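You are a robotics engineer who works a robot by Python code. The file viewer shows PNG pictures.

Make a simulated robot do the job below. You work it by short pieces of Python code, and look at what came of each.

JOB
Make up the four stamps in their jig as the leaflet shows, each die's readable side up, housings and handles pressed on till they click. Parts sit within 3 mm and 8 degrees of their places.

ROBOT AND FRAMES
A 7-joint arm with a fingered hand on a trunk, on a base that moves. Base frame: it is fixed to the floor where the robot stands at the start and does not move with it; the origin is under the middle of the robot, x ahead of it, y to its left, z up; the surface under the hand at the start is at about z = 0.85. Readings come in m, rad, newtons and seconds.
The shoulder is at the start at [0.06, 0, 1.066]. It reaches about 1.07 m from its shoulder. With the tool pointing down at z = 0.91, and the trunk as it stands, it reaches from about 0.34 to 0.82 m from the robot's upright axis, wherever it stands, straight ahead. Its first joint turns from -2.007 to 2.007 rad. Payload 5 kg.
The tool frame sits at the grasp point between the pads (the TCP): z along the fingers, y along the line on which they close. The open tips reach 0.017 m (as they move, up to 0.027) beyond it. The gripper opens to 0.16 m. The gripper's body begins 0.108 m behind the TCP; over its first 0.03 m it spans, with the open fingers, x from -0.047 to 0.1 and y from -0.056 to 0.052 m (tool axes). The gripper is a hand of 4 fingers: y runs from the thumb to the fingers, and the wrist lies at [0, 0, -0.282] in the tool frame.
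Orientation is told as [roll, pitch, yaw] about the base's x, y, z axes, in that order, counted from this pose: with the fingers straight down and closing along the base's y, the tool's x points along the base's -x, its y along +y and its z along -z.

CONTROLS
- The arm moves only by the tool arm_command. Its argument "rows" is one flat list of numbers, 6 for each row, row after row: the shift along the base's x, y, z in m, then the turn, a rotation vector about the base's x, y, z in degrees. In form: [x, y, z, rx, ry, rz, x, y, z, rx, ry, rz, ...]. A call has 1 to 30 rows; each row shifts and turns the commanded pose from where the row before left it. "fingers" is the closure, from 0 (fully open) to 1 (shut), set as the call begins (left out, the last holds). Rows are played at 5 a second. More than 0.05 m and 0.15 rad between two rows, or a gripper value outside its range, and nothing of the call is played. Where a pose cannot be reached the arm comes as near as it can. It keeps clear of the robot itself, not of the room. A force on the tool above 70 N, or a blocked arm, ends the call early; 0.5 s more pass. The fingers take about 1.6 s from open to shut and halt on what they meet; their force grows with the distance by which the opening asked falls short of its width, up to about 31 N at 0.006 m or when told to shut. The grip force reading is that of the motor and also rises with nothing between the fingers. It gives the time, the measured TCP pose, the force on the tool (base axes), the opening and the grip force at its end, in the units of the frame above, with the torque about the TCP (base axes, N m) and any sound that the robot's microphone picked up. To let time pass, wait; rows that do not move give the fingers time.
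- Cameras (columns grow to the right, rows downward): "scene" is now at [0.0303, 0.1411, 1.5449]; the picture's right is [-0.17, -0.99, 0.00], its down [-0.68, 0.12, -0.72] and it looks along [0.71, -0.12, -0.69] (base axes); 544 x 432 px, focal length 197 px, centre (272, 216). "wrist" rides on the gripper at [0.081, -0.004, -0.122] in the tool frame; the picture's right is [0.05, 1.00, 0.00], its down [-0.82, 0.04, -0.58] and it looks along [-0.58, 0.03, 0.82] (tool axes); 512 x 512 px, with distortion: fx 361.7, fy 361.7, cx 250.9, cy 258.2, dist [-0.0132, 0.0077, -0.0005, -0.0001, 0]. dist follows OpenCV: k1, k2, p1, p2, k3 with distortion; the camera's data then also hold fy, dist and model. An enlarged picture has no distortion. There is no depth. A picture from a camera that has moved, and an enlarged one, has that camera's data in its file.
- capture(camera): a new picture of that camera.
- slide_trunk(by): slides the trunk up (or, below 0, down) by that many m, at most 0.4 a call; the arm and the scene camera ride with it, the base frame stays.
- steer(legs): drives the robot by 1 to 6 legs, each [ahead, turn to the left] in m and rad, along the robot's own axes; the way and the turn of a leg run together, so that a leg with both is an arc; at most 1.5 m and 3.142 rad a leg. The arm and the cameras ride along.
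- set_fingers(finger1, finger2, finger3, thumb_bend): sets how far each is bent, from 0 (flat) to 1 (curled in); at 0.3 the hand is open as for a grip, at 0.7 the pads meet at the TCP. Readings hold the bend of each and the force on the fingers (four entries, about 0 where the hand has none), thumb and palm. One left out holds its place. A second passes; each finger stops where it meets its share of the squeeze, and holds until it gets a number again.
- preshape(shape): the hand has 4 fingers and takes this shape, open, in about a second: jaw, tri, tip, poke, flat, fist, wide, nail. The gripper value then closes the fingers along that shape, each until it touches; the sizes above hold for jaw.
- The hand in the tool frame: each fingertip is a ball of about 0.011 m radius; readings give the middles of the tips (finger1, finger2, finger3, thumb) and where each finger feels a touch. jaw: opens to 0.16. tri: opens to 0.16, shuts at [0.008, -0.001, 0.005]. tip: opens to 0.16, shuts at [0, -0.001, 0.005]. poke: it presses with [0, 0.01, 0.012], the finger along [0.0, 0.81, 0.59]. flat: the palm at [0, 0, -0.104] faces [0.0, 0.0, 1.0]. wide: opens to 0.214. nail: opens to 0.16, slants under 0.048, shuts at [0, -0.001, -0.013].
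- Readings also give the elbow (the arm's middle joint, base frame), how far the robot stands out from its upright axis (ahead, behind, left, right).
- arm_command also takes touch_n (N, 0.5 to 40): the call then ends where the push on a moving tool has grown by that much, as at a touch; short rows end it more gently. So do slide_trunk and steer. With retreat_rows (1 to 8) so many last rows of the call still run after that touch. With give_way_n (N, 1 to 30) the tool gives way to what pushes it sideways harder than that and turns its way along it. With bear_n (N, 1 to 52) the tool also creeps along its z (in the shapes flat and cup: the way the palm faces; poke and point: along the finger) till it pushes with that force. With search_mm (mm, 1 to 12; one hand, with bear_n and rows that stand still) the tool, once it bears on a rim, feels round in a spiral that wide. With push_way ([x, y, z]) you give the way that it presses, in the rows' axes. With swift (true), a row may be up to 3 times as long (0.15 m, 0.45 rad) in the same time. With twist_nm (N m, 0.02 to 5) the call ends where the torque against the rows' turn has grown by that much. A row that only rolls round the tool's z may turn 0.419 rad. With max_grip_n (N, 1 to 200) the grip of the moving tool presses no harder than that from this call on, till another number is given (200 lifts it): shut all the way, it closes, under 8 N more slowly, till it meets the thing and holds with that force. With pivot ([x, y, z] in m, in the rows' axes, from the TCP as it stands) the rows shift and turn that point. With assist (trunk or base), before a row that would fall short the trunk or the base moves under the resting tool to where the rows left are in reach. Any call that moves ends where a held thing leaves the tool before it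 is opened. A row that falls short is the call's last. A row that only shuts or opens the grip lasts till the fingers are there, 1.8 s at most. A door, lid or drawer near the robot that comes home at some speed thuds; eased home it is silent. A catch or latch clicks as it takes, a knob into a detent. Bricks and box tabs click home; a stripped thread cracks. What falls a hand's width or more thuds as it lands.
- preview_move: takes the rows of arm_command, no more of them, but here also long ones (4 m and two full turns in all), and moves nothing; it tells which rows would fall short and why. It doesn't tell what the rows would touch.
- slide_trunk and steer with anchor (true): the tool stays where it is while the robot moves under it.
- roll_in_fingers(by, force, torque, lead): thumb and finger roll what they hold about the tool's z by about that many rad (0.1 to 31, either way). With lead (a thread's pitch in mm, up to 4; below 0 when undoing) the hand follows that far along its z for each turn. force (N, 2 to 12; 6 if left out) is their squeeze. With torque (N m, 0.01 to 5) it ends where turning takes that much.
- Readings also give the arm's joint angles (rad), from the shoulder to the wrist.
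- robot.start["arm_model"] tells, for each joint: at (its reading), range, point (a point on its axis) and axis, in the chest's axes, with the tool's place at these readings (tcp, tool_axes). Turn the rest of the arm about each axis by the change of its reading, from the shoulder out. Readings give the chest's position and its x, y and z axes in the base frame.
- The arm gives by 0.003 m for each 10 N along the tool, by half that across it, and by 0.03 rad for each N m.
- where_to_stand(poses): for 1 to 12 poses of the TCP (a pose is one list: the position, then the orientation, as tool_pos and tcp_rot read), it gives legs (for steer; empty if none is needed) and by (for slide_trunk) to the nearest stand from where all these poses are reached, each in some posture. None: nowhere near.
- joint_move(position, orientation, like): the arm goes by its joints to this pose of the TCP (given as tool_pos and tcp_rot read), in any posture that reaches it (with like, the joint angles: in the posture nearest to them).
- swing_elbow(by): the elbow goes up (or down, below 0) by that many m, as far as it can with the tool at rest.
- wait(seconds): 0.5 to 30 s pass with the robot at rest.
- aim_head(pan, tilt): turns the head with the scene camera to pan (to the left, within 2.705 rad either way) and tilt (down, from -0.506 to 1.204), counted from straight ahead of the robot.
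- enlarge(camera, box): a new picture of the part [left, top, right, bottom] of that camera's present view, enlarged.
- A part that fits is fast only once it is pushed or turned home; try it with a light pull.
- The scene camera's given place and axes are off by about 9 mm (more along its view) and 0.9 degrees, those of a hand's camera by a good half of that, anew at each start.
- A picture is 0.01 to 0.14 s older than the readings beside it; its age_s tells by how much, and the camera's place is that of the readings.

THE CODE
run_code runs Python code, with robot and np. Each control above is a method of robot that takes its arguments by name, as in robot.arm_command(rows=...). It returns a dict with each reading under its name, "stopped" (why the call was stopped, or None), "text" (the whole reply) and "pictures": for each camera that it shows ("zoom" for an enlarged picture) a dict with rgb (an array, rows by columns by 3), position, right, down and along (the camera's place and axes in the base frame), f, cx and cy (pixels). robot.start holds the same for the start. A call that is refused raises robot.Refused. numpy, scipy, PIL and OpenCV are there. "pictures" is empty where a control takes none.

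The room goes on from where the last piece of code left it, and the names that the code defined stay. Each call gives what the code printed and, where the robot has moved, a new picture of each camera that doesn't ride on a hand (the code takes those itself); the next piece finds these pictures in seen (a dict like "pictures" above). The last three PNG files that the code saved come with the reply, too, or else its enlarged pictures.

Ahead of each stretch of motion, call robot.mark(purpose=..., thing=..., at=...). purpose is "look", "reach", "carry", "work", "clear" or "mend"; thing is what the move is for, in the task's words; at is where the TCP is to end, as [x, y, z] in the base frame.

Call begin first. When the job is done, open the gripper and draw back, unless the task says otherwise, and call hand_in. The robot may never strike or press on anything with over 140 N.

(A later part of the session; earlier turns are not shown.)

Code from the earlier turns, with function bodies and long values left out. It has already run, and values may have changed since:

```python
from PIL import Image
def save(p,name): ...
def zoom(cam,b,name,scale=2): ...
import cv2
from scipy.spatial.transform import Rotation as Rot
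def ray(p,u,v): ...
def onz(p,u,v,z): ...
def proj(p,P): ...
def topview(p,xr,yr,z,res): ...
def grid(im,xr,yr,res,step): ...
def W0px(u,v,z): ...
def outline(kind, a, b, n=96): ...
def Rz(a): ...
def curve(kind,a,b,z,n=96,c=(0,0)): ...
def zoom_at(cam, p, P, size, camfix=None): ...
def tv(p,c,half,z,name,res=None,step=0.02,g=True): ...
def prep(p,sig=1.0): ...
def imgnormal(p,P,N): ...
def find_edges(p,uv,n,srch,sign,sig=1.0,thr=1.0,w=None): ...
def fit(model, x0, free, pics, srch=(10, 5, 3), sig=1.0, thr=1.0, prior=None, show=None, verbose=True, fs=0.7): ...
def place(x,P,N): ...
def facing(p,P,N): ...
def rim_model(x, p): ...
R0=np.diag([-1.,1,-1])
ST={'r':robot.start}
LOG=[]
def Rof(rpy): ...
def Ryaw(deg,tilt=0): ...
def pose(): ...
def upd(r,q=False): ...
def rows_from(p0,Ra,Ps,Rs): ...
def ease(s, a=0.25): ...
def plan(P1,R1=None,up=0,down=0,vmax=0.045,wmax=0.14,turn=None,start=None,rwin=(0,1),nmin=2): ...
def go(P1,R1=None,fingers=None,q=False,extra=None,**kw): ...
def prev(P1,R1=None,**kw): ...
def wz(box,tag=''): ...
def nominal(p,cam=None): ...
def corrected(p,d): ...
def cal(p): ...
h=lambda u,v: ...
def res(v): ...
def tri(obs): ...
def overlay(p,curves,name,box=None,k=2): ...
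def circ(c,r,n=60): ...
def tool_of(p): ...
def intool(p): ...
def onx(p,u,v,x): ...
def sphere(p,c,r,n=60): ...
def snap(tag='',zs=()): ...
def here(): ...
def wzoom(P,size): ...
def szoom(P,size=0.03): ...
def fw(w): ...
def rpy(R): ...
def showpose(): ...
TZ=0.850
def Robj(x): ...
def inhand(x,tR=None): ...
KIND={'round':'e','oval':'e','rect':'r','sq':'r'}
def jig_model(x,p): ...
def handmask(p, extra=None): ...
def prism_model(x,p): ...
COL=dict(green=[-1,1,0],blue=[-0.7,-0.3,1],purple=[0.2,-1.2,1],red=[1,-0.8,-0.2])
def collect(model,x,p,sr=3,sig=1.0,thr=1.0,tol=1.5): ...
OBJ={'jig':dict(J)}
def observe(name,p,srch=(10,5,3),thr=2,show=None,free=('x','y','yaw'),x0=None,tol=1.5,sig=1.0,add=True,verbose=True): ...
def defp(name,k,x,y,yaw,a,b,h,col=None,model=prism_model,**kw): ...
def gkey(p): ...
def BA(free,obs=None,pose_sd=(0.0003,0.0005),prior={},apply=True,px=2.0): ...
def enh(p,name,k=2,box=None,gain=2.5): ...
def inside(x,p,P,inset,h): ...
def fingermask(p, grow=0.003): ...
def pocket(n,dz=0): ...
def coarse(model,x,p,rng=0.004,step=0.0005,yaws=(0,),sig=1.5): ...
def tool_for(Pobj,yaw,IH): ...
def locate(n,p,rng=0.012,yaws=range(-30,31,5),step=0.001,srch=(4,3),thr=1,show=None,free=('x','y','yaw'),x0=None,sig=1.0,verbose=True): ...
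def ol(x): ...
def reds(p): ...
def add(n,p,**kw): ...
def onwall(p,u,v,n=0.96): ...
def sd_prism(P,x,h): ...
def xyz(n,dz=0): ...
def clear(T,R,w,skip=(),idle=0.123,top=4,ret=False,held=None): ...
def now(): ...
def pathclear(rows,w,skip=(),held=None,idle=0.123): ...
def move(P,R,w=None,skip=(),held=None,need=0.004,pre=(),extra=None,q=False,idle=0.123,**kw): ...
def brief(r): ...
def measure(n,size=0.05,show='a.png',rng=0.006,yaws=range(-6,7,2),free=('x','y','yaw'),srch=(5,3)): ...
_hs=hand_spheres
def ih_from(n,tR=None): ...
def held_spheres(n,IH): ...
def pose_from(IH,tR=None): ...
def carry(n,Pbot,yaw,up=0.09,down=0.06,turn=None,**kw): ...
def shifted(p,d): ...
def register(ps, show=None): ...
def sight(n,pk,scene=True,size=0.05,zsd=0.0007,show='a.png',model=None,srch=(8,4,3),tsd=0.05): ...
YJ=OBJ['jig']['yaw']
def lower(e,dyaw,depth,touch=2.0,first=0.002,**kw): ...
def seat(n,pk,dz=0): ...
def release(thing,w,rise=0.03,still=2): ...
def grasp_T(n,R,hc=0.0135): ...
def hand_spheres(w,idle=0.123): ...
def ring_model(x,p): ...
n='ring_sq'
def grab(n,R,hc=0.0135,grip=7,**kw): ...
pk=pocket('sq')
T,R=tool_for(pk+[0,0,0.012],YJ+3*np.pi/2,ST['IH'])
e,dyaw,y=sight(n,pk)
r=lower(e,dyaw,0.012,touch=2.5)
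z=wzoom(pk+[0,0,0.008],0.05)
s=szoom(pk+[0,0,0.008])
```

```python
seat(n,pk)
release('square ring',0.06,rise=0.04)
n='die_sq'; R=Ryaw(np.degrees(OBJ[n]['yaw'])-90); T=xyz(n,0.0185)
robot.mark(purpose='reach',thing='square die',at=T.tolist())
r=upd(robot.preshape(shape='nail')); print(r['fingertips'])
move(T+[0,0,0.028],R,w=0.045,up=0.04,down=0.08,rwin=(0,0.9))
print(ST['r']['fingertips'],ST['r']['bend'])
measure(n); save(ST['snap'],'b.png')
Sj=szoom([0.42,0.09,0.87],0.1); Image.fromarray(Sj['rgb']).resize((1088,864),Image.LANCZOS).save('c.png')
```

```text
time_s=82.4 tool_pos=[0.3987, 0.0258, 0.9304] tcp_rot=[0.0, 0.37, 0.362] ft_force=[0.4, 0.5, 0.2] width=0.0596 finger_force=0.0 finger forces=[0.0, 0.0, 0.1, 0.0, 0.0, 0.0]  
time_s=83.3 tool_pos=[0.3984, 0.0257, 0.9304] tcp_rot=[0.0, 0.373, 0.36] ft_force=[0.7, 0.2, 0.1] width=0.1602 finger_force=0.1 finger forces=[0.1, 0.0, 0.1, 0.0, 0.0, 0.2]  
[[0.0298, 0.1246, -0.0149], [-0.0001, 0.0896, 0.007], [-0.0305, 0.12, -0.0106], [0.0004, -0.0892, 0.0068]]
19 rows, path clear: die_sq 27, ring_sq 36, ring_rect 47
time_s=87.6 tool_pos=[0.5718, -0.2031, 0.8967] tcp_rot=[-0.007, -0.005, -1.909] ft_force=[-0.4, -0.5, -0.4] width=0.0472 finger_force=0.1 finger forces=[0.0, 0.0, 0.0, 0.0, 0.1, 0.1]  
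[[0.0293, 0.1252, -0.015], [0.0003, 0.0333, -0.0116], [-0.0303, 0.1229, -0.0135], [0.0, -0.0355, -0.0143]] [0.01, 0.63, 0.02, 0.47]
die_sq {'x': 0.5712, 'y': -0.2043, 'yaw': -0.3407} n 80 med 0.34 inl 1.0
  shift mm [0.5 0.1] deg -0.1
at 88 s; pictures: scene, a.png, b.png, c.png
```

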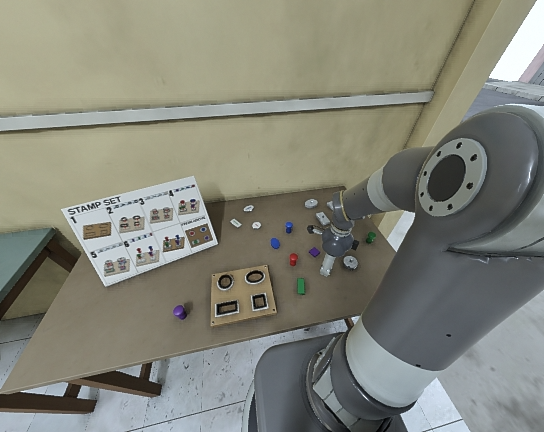

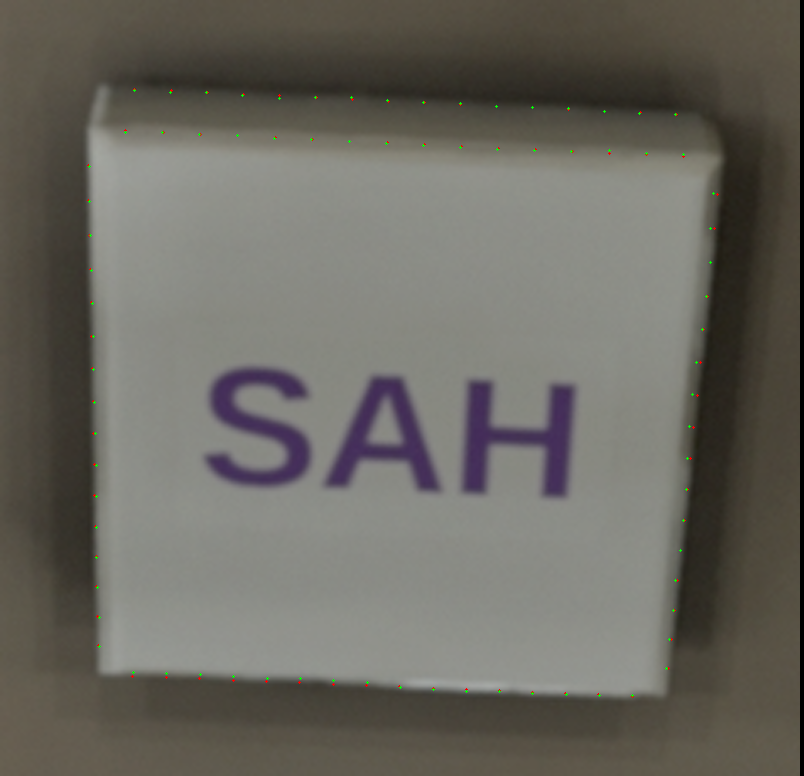

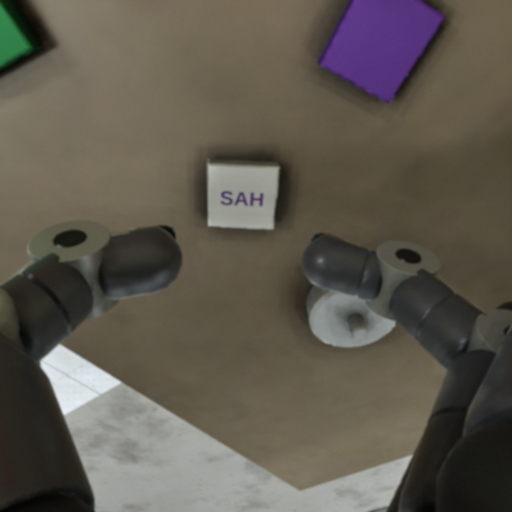

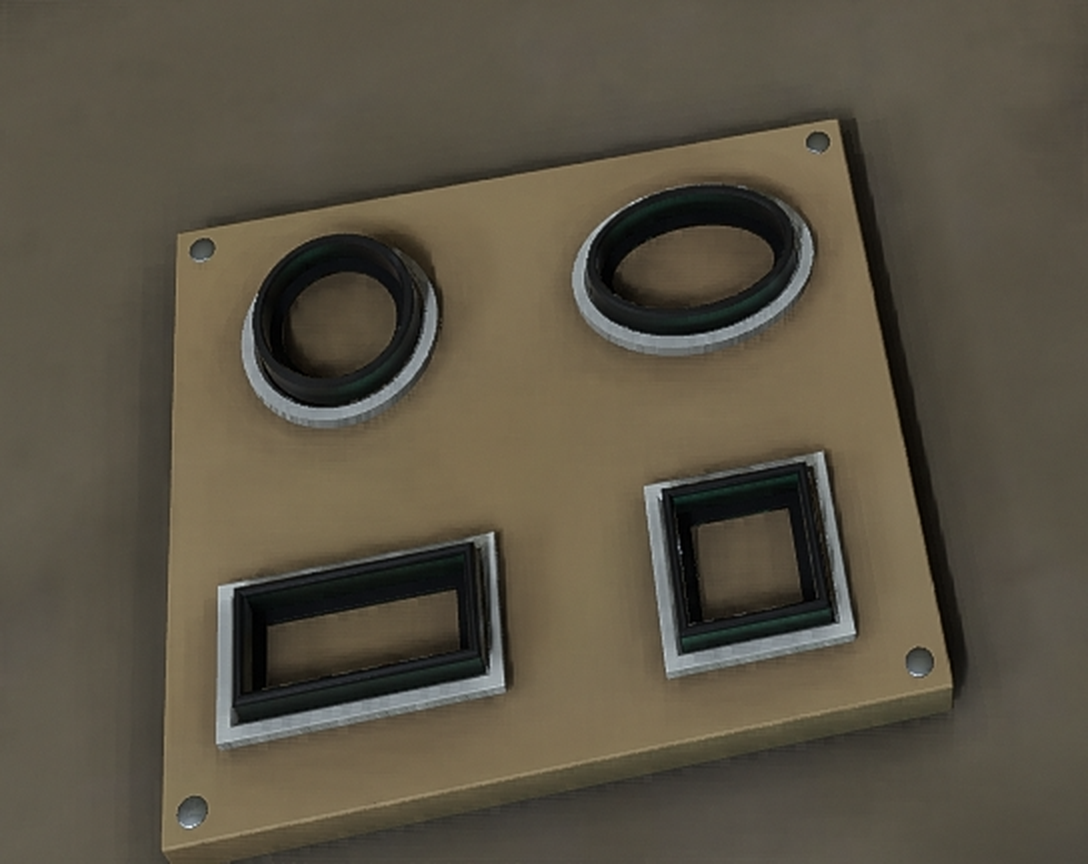

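```python
Nz=cal(wz([130,140,370,380])); Nz['reading']=LOG[-1]; enh(Nz,'a.png',gain=1.8,box=(0,100,512,400))
s=szoom(now()[0]); enh(s,'b.png',k=4,box=(150,110,400,320),gain=1.3)
Ht=intool(ST['snap'])
for u,v in [(168,229),(174,235),(318,235),(313,239)]: print(onx(Ht,u,v,0.006).round(4))
```

```text
[ 0.006  -0.0294 -0.0005]
[ 0.006  -0.0264 -0.0047]
[ 0.006   0.0297 -0.0011]
[ 0.006   0.0272 -0.0042]
at 88 s; pictures: a.png, b.png
```

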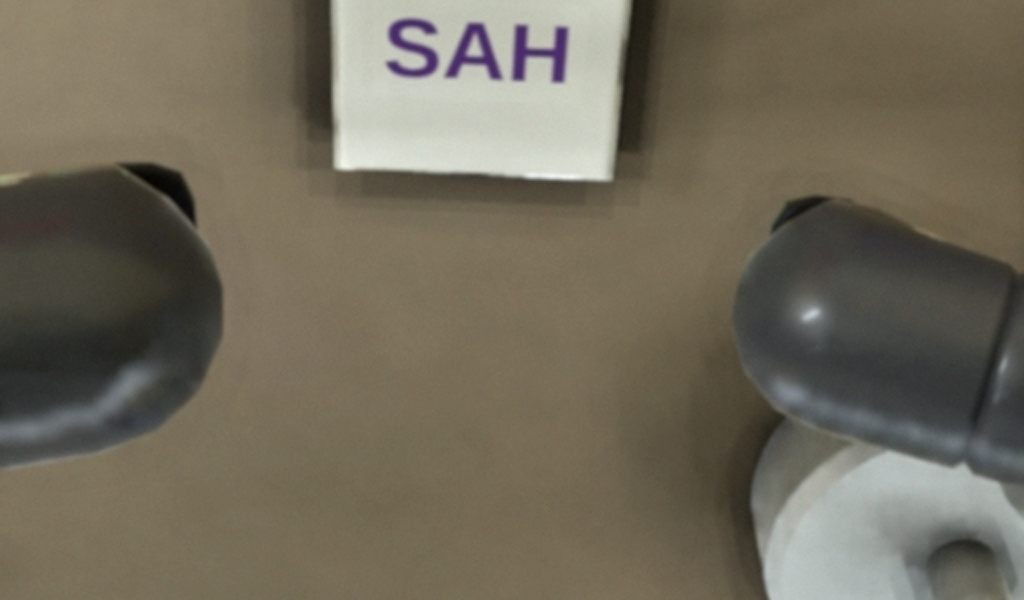

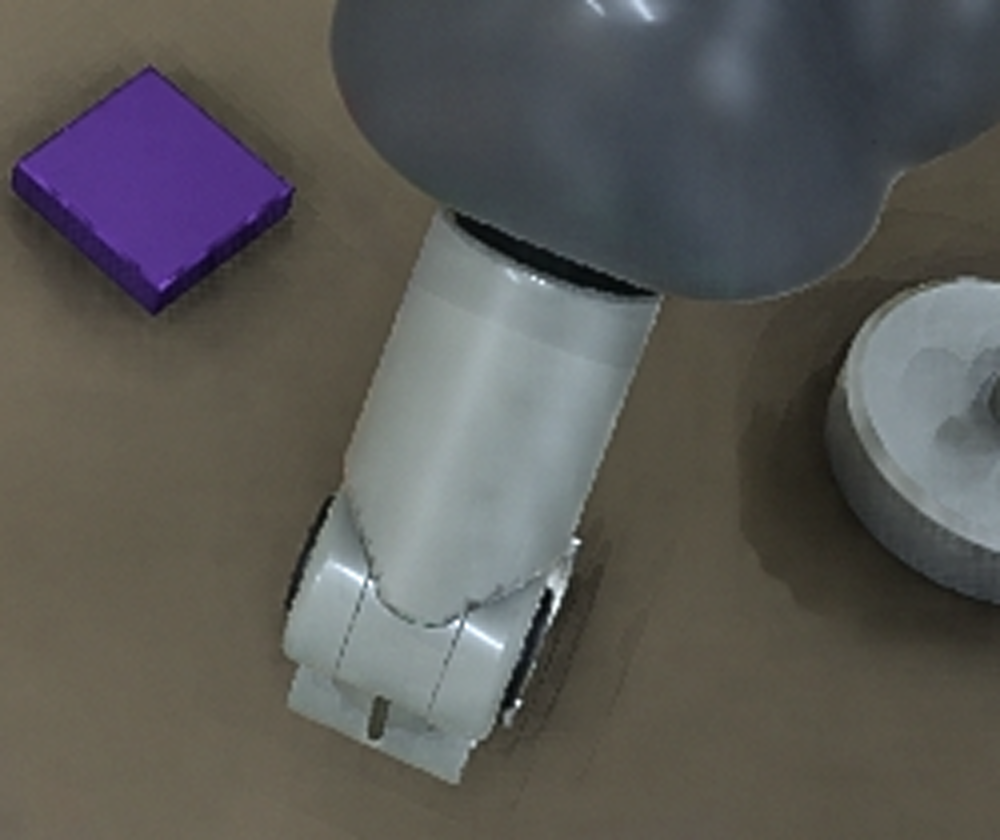

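```python
def hand_spheres(w,idle=0.123):
    if ST['r']['shape']=='nail':
        S=[]; hw=w/2
        def chain(P,rs):
            for i in range(len(P)-1):
                for s in np.linspace(0,1,5): S.append(np.r_[np.array(P[i])*(1-s)+np.array(P[i+1])*s,rs[i]*(1-s)+rs[i+1]*s])
        chain([(0,hw+0.010,-0.0116),(0,hw+0.034,-0.024),(0,hw+0.048,-0.06),(0,0.035,-0.105)],[0.011,0.0125,0.013,0.014])
        chain([(0,-hw-0.012,-0.014),(0,-hw-0.037,-0.026),(0,-hw-0.052,-0.06),(0,-0.035,-0.105)],[0.013,0.014,0.015,0.016])
        for x in (-0.03,0.03):
            chain([(x,0.124,-0.014),(x,0.115,-0.04),(x,0.085,-0.07),(x,0.035,-0.105)],[0.011,0.0125,0.013,0.014])
        return np.array(S+[[0,0,-0.15,0.062],[0.085,0,-0.128,0.024],[-0.055,0.01,-0.15,0.025],[0,0,-0.22,0.045],[0,0,-0.28,0.065]],float)
    S=_hs(w,idle)
    if idle>0.1 and ST['r']['finger_force']>2: S=np.r_[S,[[0.03,0.102,0.002,0.011],[-0.03,0.102,0.002,0.011]]]
    return S
def fingermask(p,grow=0.003):
    t,R=tool_of(p) if p['cam']=='wrist' else here(); m=np.ones(p['rgb'].shape[:2],np.uint8); rd=p.get('reading',LOG[-1]); ft=np.array(rd['fingertips'])
    for i,c in enumerate(ft):
        sg=1 if i<3 else -1; dv=np.array([0,sg*0.025,-0.013]) if (rd['shape']=='nail' and i in(1,3)) else np.array([0,sg*0.012,-0.028])
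        for s in np.linspace(0,1,6):
            C=t+R@(c+s*dv); u=proj(p,C); d=(C-p['position'])@p['along']
            if np.all(np.abs(u)<1e4): cv2.circle(m,(int(u[0]),int(u[1])),int((0.011+grow+0.002*s)/d*p['f']),0,-1)
    p['mask']=m>0; return p
R=Ryaw(np.degrees(OBJ[n]['yaw'])-90)
clear(xyz(n,0.001),R,0.047,skip=[n])
move(xyz(n,0.007),R,skip=[n],down=0.02,vmax=0.014)
print('err',((now()[0]-xyz(n,0.007))*1000).round(1))
r=upd(robot.arm_command(rows=[0,0,-0.002,0,0,0]*5,touch_n=2.5)); print(now()[0],r['fingertips'])
z=wzoom(xyz(n,0.004),0.04); save(z,'a.png')
```

```text
clear: h_round 29, pad_sq 39, pad_rect 54, handle red 66
5 rows, path clear: h_round 31, pad_sq 41, pad_rect 56
time_s=88.9 tool_pos=[0.5696, -0.2031, 0.8562] tcp_rot=[0.001, -0.002, -1.909] ft_force=[-0.1, 0.1, -0.3] width=0.0472 finger_force=0.1 finger forces=[0.0, 0.0, 0.1, 0.0, 0.0, 0.0]  
err [-0.8 -0.4 -0.2]
time_s=90.7 tool_pos=[0.5725, -0.2037, 0.8502] tcp_rot=[0.008, -0.001, -1.908] ft_force=[2.4, -1.7, 4.6] width=0.0392 finger_force=6.6 finger forces=[0.4, 0.0, 4.2, 0.0, 0.1, 0.0] STOP: stopped in row 5: the force on the tool changed by as much as was aske
   > touch: [[0.0296, 0.1172, 0.0009], -, [-0.03, 0.1155, 0.0017], -]
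[ 0.57255023 -0.2042584   0.85087456] [[0.0305, 0.1177, -0.0092], [0.0001, 0.0266, -0.0137], [-0.0297, 0.1154, -0.0076], [-0.0001, -0.0312, -0.0147]]
at 91 s; pictures: scene, a.png
```

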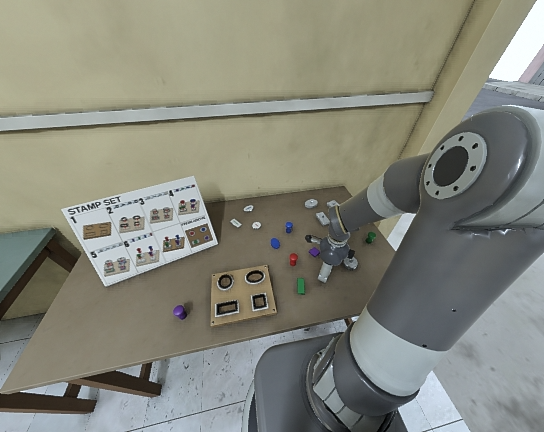

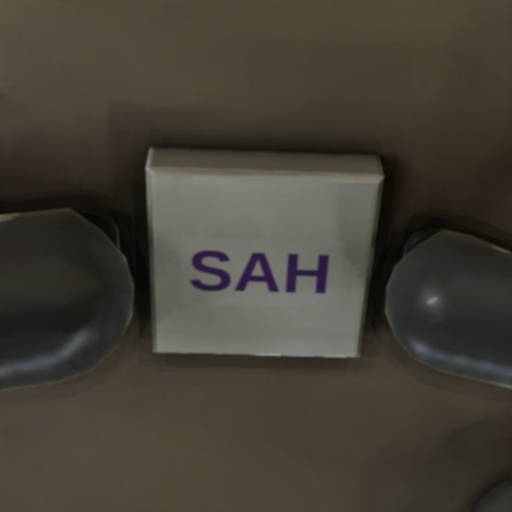

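```python
r=upd(robot.arm_command(rows=[0]*6,fingers=1.0,max_grip_n=5)); print(r['fingertips'],now()[0])
z=wzoom(xyz(n,0.004),0.04); save(z,'a.png')
```

```text
time_s=91.7 tool_pos=[0.5694, -0.2044, 0.8501] tcp_rot=[0.004, 0.003, -1.917] ft_force=[0.8, 0.1, 1.0] width=0.0312 finger_force=2.9 finger forces=[0.1, 1.7, 0.1, 0.1, 1.9, 0.0]  
   > mean force: [-0.28, 0.17, 1.17]
   > touch: [-, [0.0002, 0.0173, -0.008], -, [-0.0001, -0.0206, -0.006]]
[[0.0299, 0.1249, -0.0149], [0.0002, 0.0254, -0.0107], [-0.0304, 0.1222, -0.012], [-0.0001, -0.0274, -0.0135]] [ 0.56943541 -0.20437136  0.849691  ]
at 92 s; pictures: scene, a.png
```

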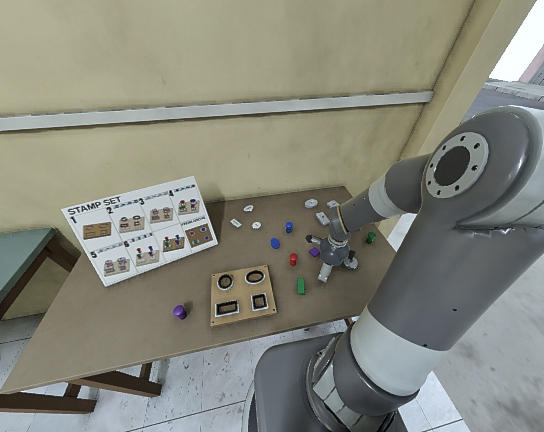

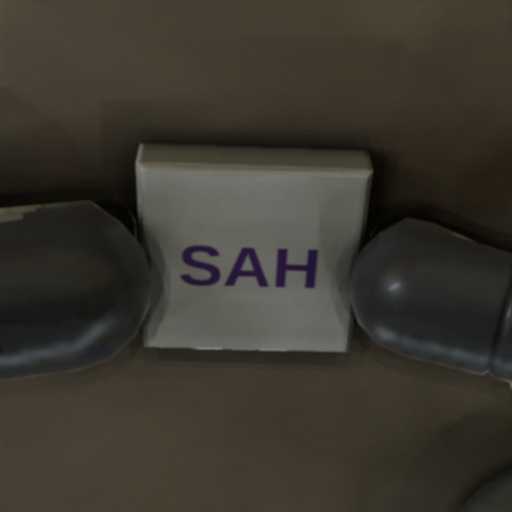

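```python
pk=pocket('sq'); robot.mark(purpose='carry',thing='square die',at=(pk+[0,0,0.014]).tolist())
r=upd(robot.arm_command(rows=[0]*12)); print(r['fingertips'],now()[0])
o,Ro=ih_from(n); o[1]=0; ST['IH']=(o,Ro); print('IH',(o*1000).round(1))
r=upd(robot.arm_command(rows=[0,0,0.003,0,0,0]+[0,0,0.008,0,0,0]*2)); print(r['fingertips'],now()[0])
z=wzoom(xyz(n,0.023),0.04); save(z,'a.png'); fingermask(z)
y=fit(prism_model,dict(OBJ[n],**pose_from(ST['IH'])),['x','y','z','yaw','rx','ry'],[z],srch=(15,8,4),thr=1,show='b.png'); inhand(y)
```

```text
time_s=92.5 tool_pos=[0.5708, -0.2036, 0.8511] tcp_rot=[0.019, 0.003, -1.913] ft_force=[1.0, -0.9, 4.8] width=0.0287 finger_force=4.7 finger forces=[3.1, 3.2, 2.0, 0.0, 2.9, 0.0]  
   > mean force: [1.03, -0.38, 2.62]
   > touch: [[0.0297, 0.1141, 0.0041], [0.0002, 0.0162, -0.0083], [-0.0301, 0.1156, 0.0019], [-0.0003, -0.0187, -0.0076]]
[[0.0306, 0.1141, -0.0049], [0.0003, 0.0241, -0.0106], [-0.0298, 0.1145, -0.0072], [-0.0001, -0.0274, -0.0135]] [ 0.5711195  -0.20360745  0.85103889]
IH [-0.  0.  1.]
time_s=93.7 tool_pos=[0.5698, -0.2039, 0.8679] tcp_rot=[0.002, 0.004, -1.914] ft_force=[0.4, 0.3, -0.1] width=0.028 finger_force=5.3 finger forces=[0.0, 3.3, 0.0, 0.1, 3.1, 0.0]  
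   > touch: [-, [-0.0002, 0.0157, -0.0079], -, [-0.0001, -0.0179, -0.0076]]
[[0.0297, 0.1005, 0.0019], [0.0003, 0.0241, -0.0106], [-0.031, 0.1069, -0.0006], [-0.0001, -0.0274, -0.0135]] [ 0.57000442 -0.2040151   0.8680298 ]
{'x': 0.5692, 'y': -0.2041, 'z': 0.8667, 'yaw': -0.3562, 'rx': -0.0315, 'ry': 0.0292} n 56 med 0.2 inl 0.96
in hand [-0.3 -0.9  1.5] rot [-2.4  1.  89.2]
at 94 s; pictures: scene, a.png, b.png
```

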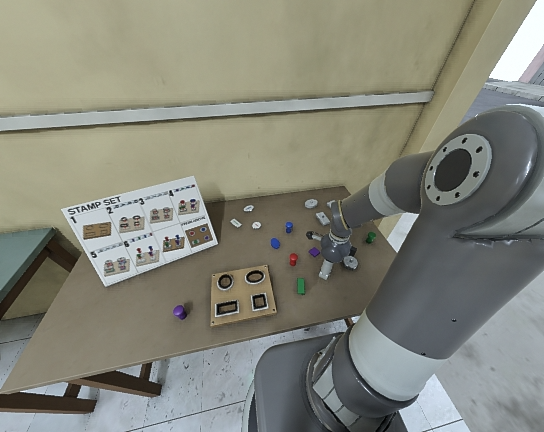

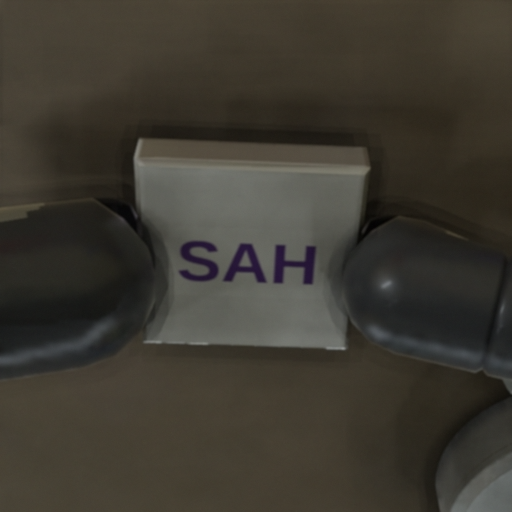

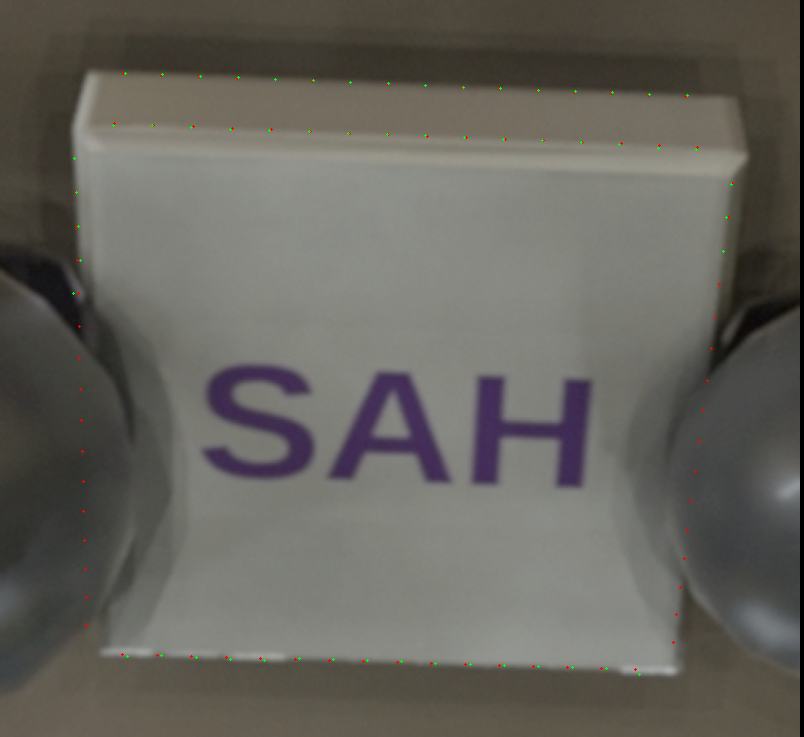

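```python
ST['IH']=inhand(y)
_hs2=hand_spheres
def hand_spheres(w,idle=0.123):
    S=_hs2(w,idle); ft=ST['r']['fingertips']
    if ST['r']['finger_force']>2: S=np.r_[S,[[0.03,min(ft[0][1],0.1),max(ft[0][2],0.003),0.012],[-0.03,min(ft[2][1],0.1),max(ft[2][2],0.003),0.012]]]
    return S
Sj=szoom([0.42,0.09,0.87],0.1)
jj=fit(jig_model,dict(OBJ['jig'],inner=False),['x','y'],[Sj],srch=(3,2),thr=3); dS=np.array([OBJ['jig']['x']-jj['x'],OBJ['jig']['y']-jj['y'],0]); print(dS)
Sq=shifted(Sj,dS); RP={}
for k in KIND:
    m='ring_'+k; OBJ[m].update(h=0.0128,bot=False); x=fit(ring_model,OBJ[m],['x','y']+([] if k=='round' else ['yaw']),[Sq],srch=(3,2),sig=0.6,thr=1,show={'sq':'a.png','rect':'b.png'}.get(k)); OBJ[m]=x
    print(k,'off mm',((xyz(m)-pocket(k))*1000).round(1),'yaw',round(np.degrees(x['yaw']-YJ),1)); RP[k]=xyz(m)
```

```text
in hand [-0.3 -0.9  1.5] rot [-2.4  1.  89.2]
{'x': 0.4189, 'y': 0.0917} n 325 med 0.2 inl 1.0
[-0.0001338   0.00011867  0.        ]
{'x': 0.4415, 'y': 0.1612} n 92 med 0.48 inl 0.95
round off mm [-0.   1.2  0. ] yaw 0.0
{'x': 0.4806, 'y': 0.0602, 'yaw': -1.1994} n 125 med 0.17 inl 0.98
oval off mm [0.7 0.1 0. ] yaw 0.2
{'x': 0.3574, 'y': 0.1239, 'yaw': -1.2046} n 116 med 0.14 inl 1.0
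rect off mm [ 1.  -0.2  0. ] yaw -0.1
{'x': 0.3953, 'y': 0.0243, 'yaw': -1.203} n 96 med 0.15 inl 1.0
sq off mm [0.2 0.4 0. ] yaw -0.0
at 94 s; pictures: b.png, a.png
```

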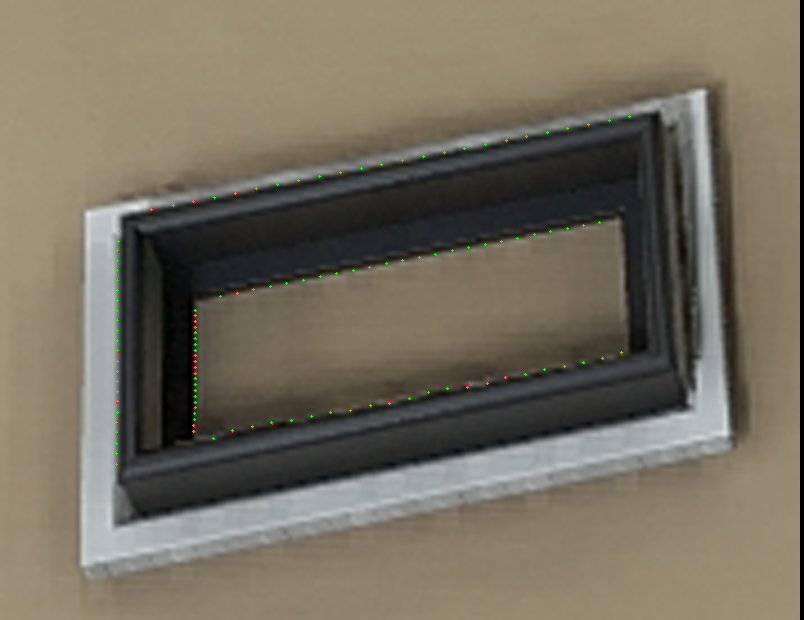

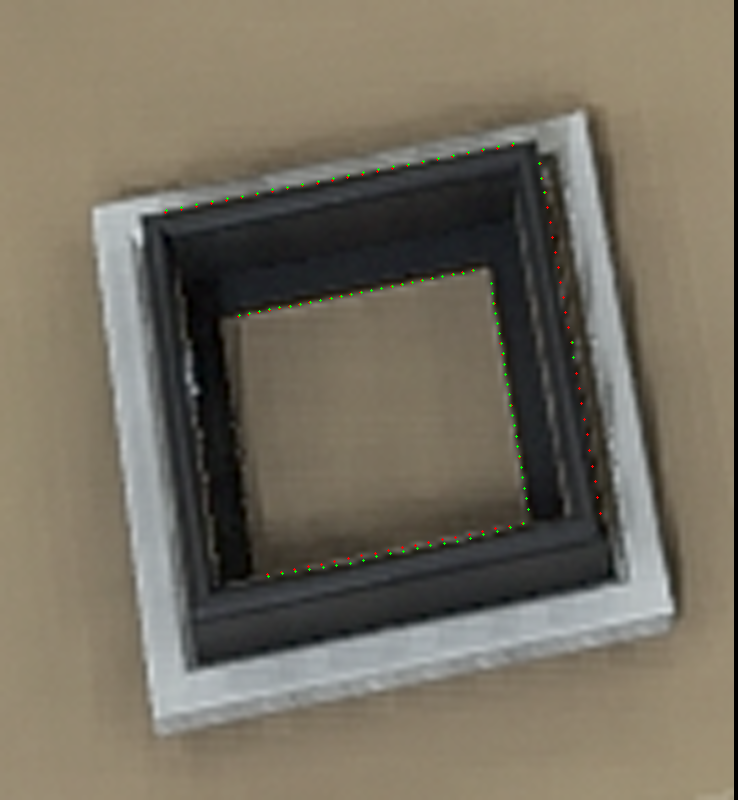

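```python
for k in KIND: RP[k]=pocket(k)+0.75*(RP[k]-pocket(k)); OBJ['ring_'+k]['h']=0.0135
pk=RP['sq']
T,R=tool_for(pk+[0,0,0.0185],YJ,ST['IH']); print(np.degrees(rpy(R)))
def level(IH):
    Ro=R0@IH[1]; return IH[0],R0.T@Rz(np.arctan2(Ro[1,0],Ro[0,0]))
ST['IH']=level(ST['IH']); T,R=tool_for(pk+[0,0,0.0185],YJ,ST['IH'])
move(T,R,skip=[n],held=held_spheres(n,ST['IH']),up=0.1,down=0.06,rwin=(0.15,0.9),need=0.002,vmax=0.04)
print(ST['r']['fingertips'])
e,dyaw,y=sight(n,pk,size=0.04); save(ST['snap'],'b.png')
```

```text
[   1.03252083    2.43593809 -158.1476494 ]
11 rows, path clear: ring_sq 4, h_round 12, jig 18
time_s=96.1 tool_pos=[0.4129, 0.0031, 0.9142] tcp_rot=[0.007, -0.006, -2.659] ft_force=[0.1, -0.8, 0.2] width=0.0145 finger_force=0.1 finger forces=[0.0, 0.1, 0.0, 0.0, 0.0, 0.0] STOP: stopped in row 11: the held thing left the tool; the commanded pose is
[[0.0303, 0.1244, -0.0138], [0.0003, 0.0151, -0.0112], [-0.0298, 0.1241, -0.0137], [-0.0006, -0.021, -0.0135]]
register mm [-0.4  0.2  0.1] n 149 med 0.39 | read-cam [0.9 3.  0.2]
{'x': 0.4114, 'y': 0.0063, 'z': 0.9126, 'rx': -0.0092, 'ry': 0.0008, 'yaw': -1.1912} n 5 med 0.0 inl 1.0
{'x': 0.4123, 'y': 0.0069, 'z': 0.9126, 'rx': -0.0094, 'ry': 0.001, 'yaw': -1.2083} n 16 med 0.35 inl 0.88
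in hand [ 3.6 -5.6  1.5] rot [-0.  -0.  83.1]
to go mm [-17.   17.3] yaw 0.3 tilt [-0.5  0.1] bottom over floor 46.1
at 96 s; pictures: scene, a.png, b.png
```

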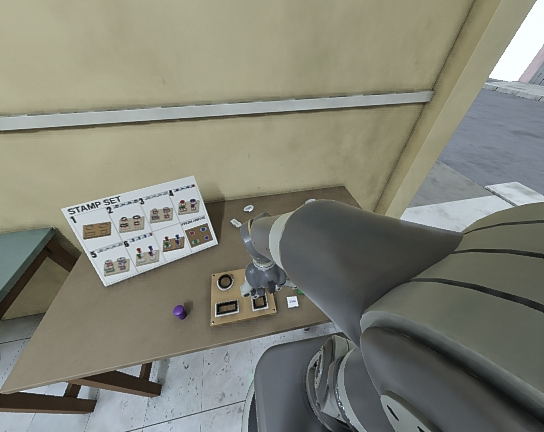

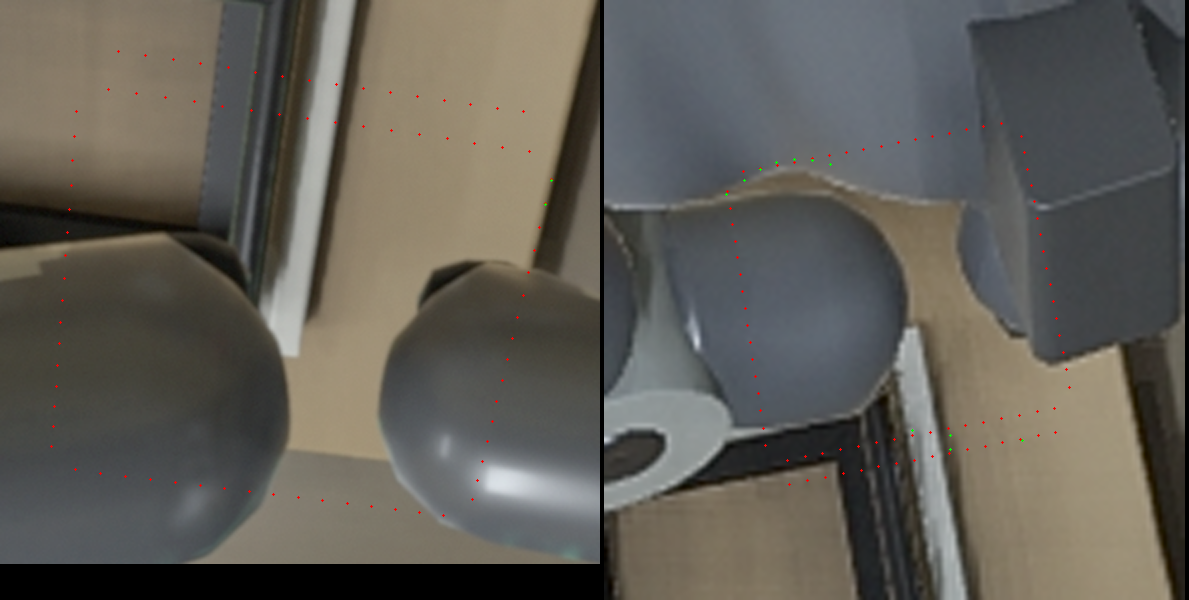

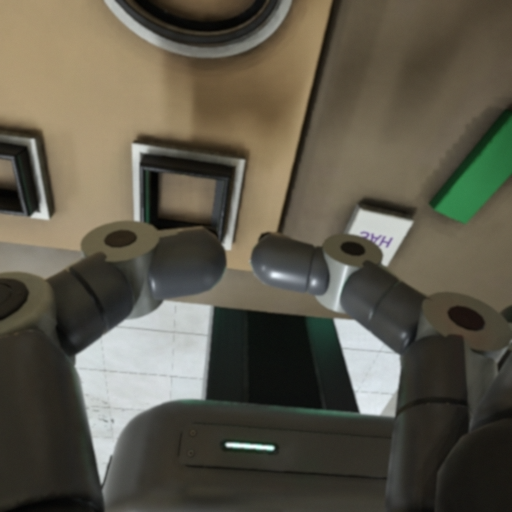

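```python
print(ST['r']['text'])
c=onz(ST['snap'],378,232,TZ+0.007); print(c)
s=szoom(c); Image.fromarray(s['rgb']).resize((1088,864),Image.LANCZOS).save('a.png'); SD=s
z=wzoom(c,0.06); enh(z,'b.png',gain=1.3)
print(OBJ['pad_rect']); y=locate('pad_rect',ST['snap'],rng=0.02,show=None)
```

```text
time_s: 96.1
tool_pos: [0.4129, 0.0031, 0.9142]
tcp_rot: [0.007, -0.006, -2.659]
ft_force: [0.1, -0.8, 0.2]
ft_torque: [-0.02, 0.02, 0.0]
width: 0.0145
finger_force: 0.1
shape: nail
bend: [0.03, 0.72, 0.02, 0.57]
finger forces: [0.0, 0.1, 0.0, 0.0, 0.0, 0.0]
fingertips: [[0.0303, 0.1244, -0.0138], [0.0003, 0.0151, -0.0112], [-0.0298, 0.1241, -0.0137], [-0.0006, -0.021, -0.0135]]
joint angles: [0.52, -0.213, 0.904, 2.505, -0.016, 0.92, 1.4]
elbow: [0.1559, -0.1651, 1.4469]
joints allow a turn about the tool's z of: [0.873, -4.538]
trunk travel left (down, up): [-0.673, 0.317]
robot x, y, heading: [0.1543, -0.2246, 0.344]
stands out: [0.428, 0.302, 0.345, 0.345]
chest position: [0.1525, -0.2225, 1.0629]
chest axes: [[0.9419, 0.3358, -0.0005], [-0.3358, 0.9419, -0.0003], [0.0004, 0.0005, 1.0]]
head pan, tilt: [-0.171, 0.763]
stopped in row 11: the held thing left the tool; the commanded pose is now the measured one
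[ 0.42559191 -0.08380076  0.857     ]
{'k': 'r', 'x': np.float64(0.48237738985944634), 'y': np.float64(-0.10980419987006936), 'z': 0.85, 'yaw': np.float64(0.10651453891372414), 'a': np.float64(0.028752101787136615), 'b': np.float64(0.011688962308203875), 'h': np.float64(0.0074992304194044295), 'col': [-1, 1, 0], '_med': np.float64(0.12895618172020024), '_n': 64}
pad_rect {'x': 0.4826, 'y': -0.1095, 'yaw': 0.105} n 41 med 0.1 inl 1.0
at 96 s; pictures: a.png, b.png
```

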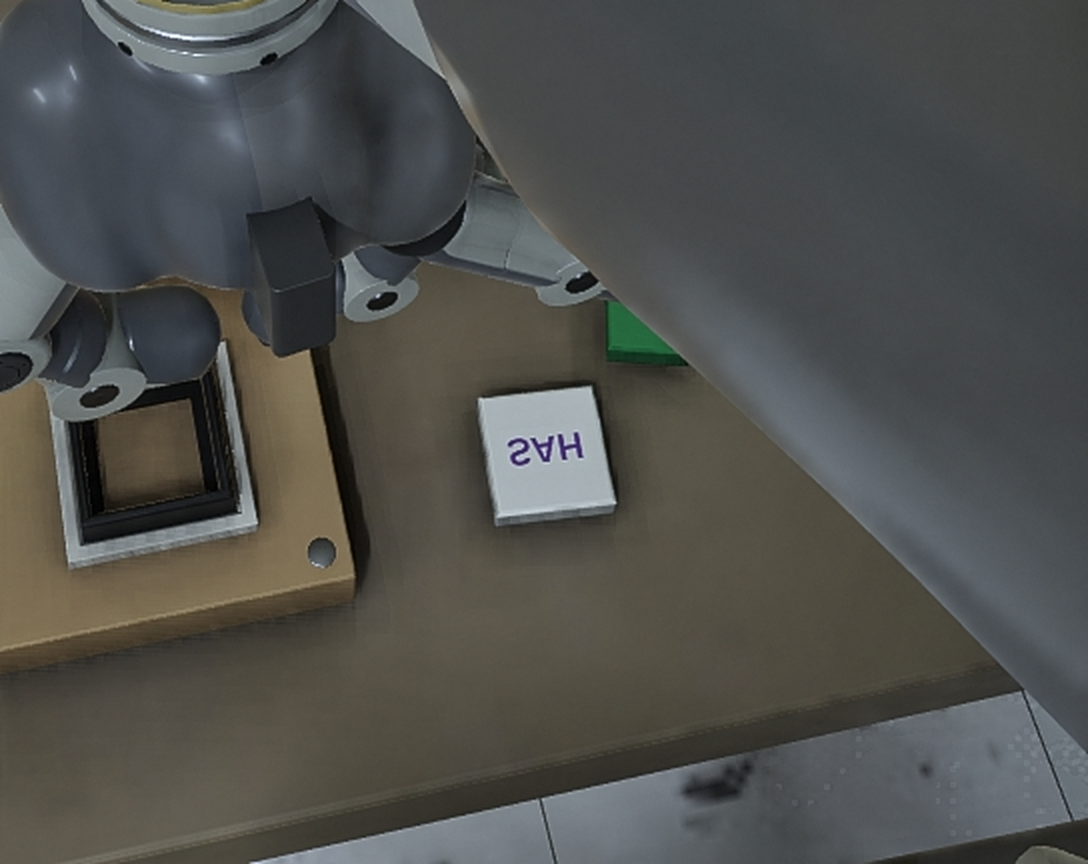

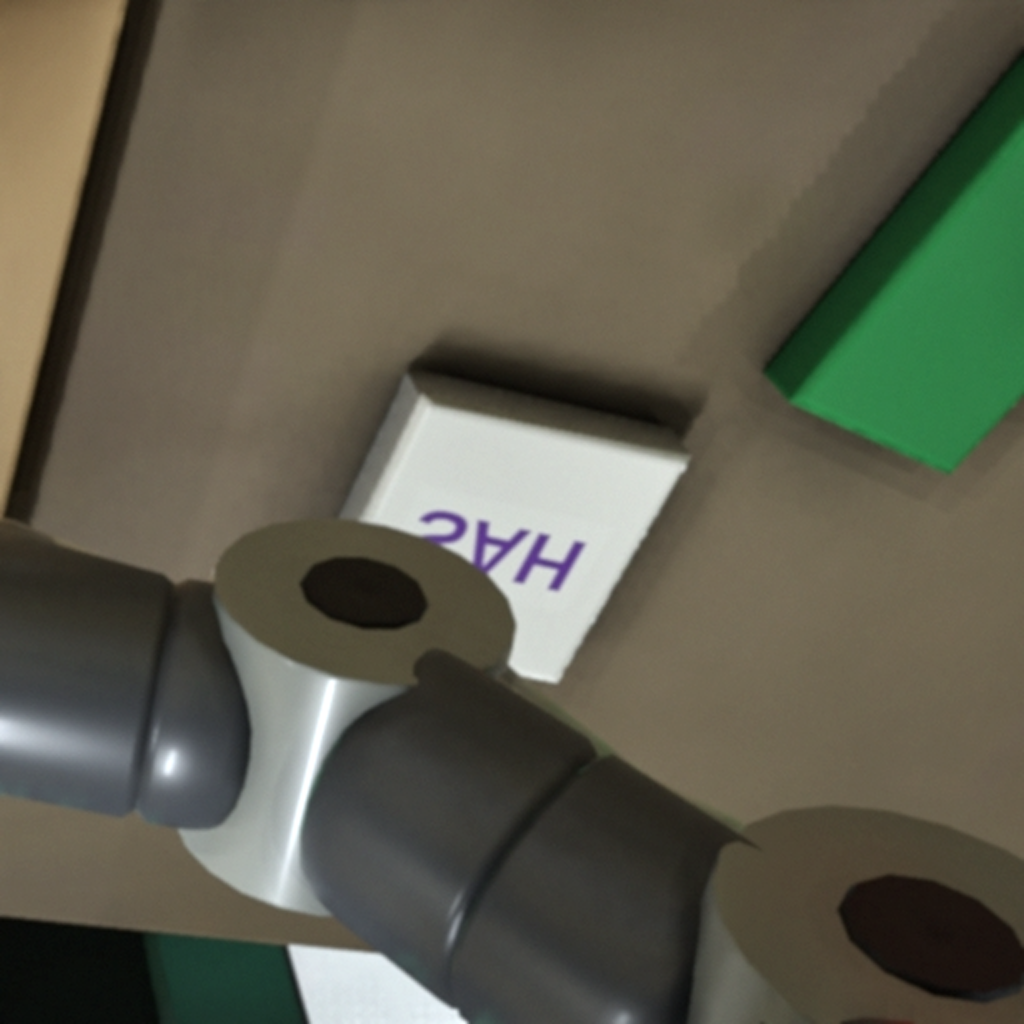

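```python
OBJ['die_sq'].update(x=c[0],y=c[1],yaw=YJ,z=TZ); OBJ['die_sq']=locate('die_sq',SD,rng=0.006,yaws=range(-12,13,3),sig=0.6)
def Rn(yaw,roll=0,tilt=0):
    # roll>0 lifts the fingers' side
    return Rz(np.radians(yaw))@Rot.from_euler('y',-np.radians(tilt)).as_matrix()@Rot.from_euler('x',np.radians(roll)).as_matrix()@R0
n='die_round'; OBJ[n].update(a=0.020,b=0.020,h=0.0062)
R=Rn(-135,2.0); print((R@[0,0.12,0])[2])
clear(xyz(n,0.0),R,0.047,skip=[n])
robot.mark(purpose='reach',thing='round die',at=xyz(n,0.0).tolist())
move(xyz(n,0.024),R,w=0.047,up=0.05,down=0.09)
print(ST['r']['fingertips'])
measure(n); save(ST['snap'],'b.png')
```

```text
die_sq {'x': 0.4205, 'y': -0.0853, 'yaw': -1.29} n 80 med 0.26 inl 1.0
0.004187939604300116
clear: die_rect 33, handle blue 56, die_oval 95, pad_oval 98
11 rows, path clear: die_round 21, handle blue 35, ring_sq 38
time_s=99.1 tool_pos=[0.7514, 0.1182, 0.8747] tcp_rot=[0.03, -0.003, -2.359] ft_force=[-0.9, 0.5, 0.4] width=0.0479 finger_force=0.2 finger forces=[0.1, 0.0, 0.1, 0.0, 0.0, 0.0]  
[[0.0295, 0.1238, -0.0148], [0.0007, 0.0337, -0.0129], [-0.0298, 0.1241, -0.0137], [-0.0002, -0.0356, -0.0127]]
die_round {'x': 0.751, 'y': 0.1177} n 76 med 0.19 inl 0.99
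  shift mm [ 0.8 -0. ] deg 0.0
at 99 s; pictures: scene, a.png, b.png
```

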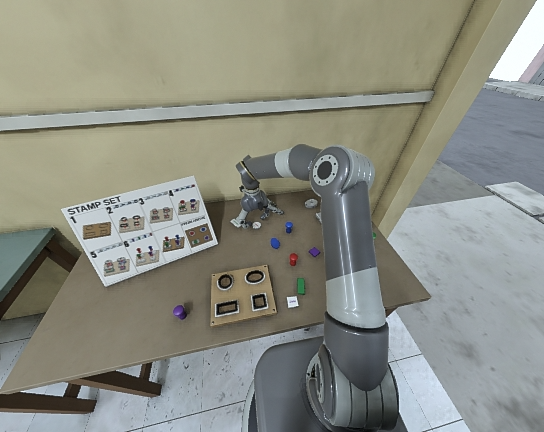

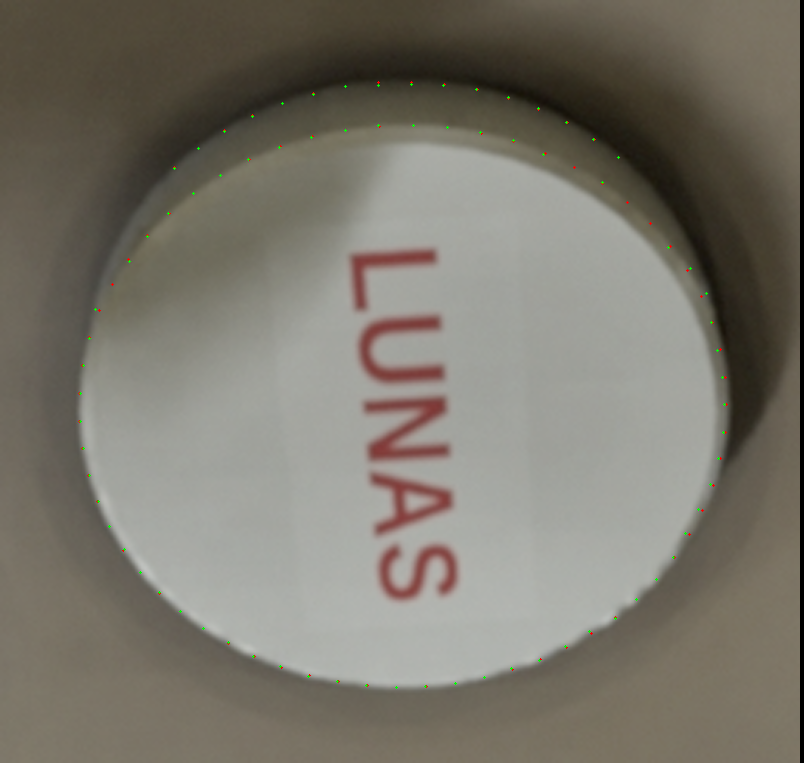

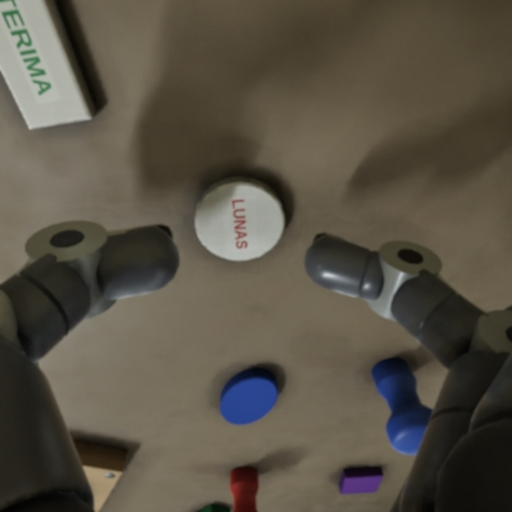

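```python
def textdir(p,x,col,guess,h=0.0072):
    res=0.0001; xr=(x['x']-0.03,x['x']+0.03); yr=(x['y']-0.03,x['y']+0.03); im=topview(p,xr,yr,x['z']+h,res).astype(float)
    m=(im@np.array(col,float))>25; ii,jj=np.nonzero(m); P=np.stack([xr[1]-ii*res-x['x'],yr[1]-jj*res-x['y']],1); P=P[np.linalg.norm(P,axis=1)<max(x['a'],x['b'])*0.85]
    A=np.radians(guess+np.arange(-20,20.1,0.25)); wd=[np.ptp(np.percentile(P@[-np.sin(a),np.cos(a)],[1,99])) for a in A]; return A[int(np.argmin(wd))]
OBJ[n]['yaw']=textdir(ST['z'],OBJ[n],COL['red'],-125); print('text heading',np.degrees(OBJ[n]['yaw']))
def nail_down(n,R,touch=3.0):
    T=xyz(n,0.005); move(T,R,skip=[n],down=0.012,vmax=0.012,need=0.001); e=now()[0]-T; print('err',(e*1000).round(1))
    r=upd(robot.arm_command(rows=[float(-e[0]*0.7),float(-e[1]*0.7),-0.002,0,0,0]+[0,0,-0.0015,0,0,0]*5,touch_n=touch)); print(((now()[0]-xyz(n))*1000).round(1),r['fingertips']); return r
r=nail_down(n,R)
z=wzoom(xyz(n,0.004),0.04); save(z,'a.png')
```

```text
text heading -129.0
3 rows, path clear: die_rect 34, handle blue 57, die_oval 96
time_s=100.2 tool_pos=[0.749, 0.1174, 0.8558] tcp_rot=[0.042, 0.0, -2.362] ft_force=[0.6, 0.3, -0.8] width=0.0479 finger_force=0.0 finger forces=[0.0, 0.0, 0.1, 0.1, 0.0, 0.1]  
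err [-1.1 -1.2  0.8]
time_s=101.8 tool_pos=[0.7491, 0.1197, 0.8501] tcp_rot=[0.04, 0.0, -2.363] ft_force=[-0.4, 0.1, 1.1] width=0.0478 finger_force=0.0 finger forces=[0.1, 0.0, 0.0, 0.0, 1.3, 0.0] STOP: stopped in row 6: the force on the tool changed by as much as was aske
   > touch: [-, -, -, [0.0004, -0.0364, -0.0012]]
[-0.6  1.2  0.6] [[0.0295, 0.1238, -0.0148], [0.0007, 0.0337, -0.0129], [-0.0298, 0.1241, -0.0137], [0.0001, -0.0359, -0.0143]]
at 102 s; pictures: scene, a.png
```

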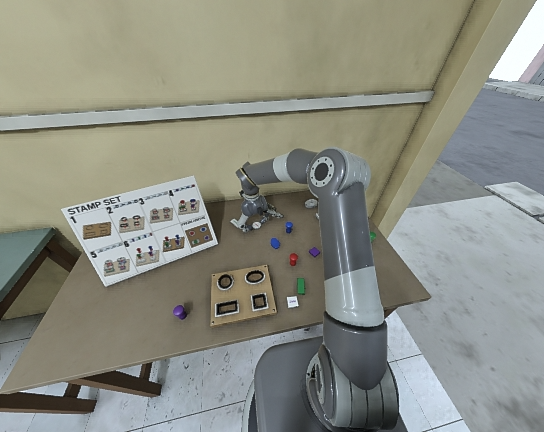

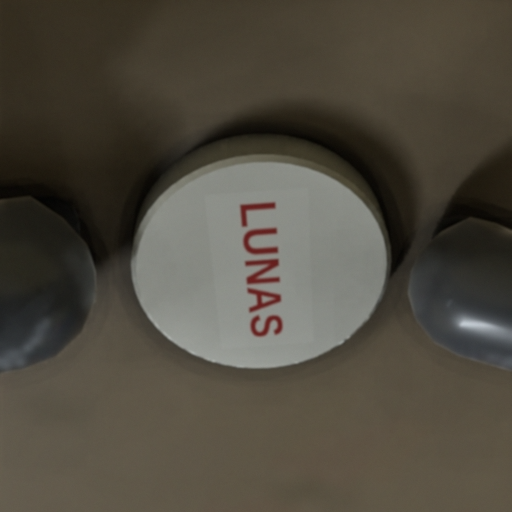

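```python
r=upd(robot.arm_command(rows=[0]*30,bear_n=4)); print(((now()[0]-xyz(n))*1000).round(1),r['fingertips'])
z=wzoom(xyz(n,0.004),0.04); save(z,'a.png')
```

```text
time_s=103.3 tool_pos=[0.7491, 0.1194, 0.8496] tcp_rot=[0.035, 0.004, -2.356] ft_force=[-0.8, 0.2, 4.6] width=0.0478 finger_force=0.0 finger forces=[0.0, 0.1, 0.0, 0.0, 4.4, 0.0]  
   > mean force: [0.24, 0.47, 2.88]
   > touch: [-, -, -, [0.0, -0.0358, -0.0017]]
[-0.6  0.9  0.2] [[0.0295, 0.1238, -0.0148], [0.0007, 0.0337, -0.0129], [-0.0298, 0.1241, -0.0137], [0.0001, -0.0359, -0.0143]]
at 103 s; pictures: scene, a.png
```

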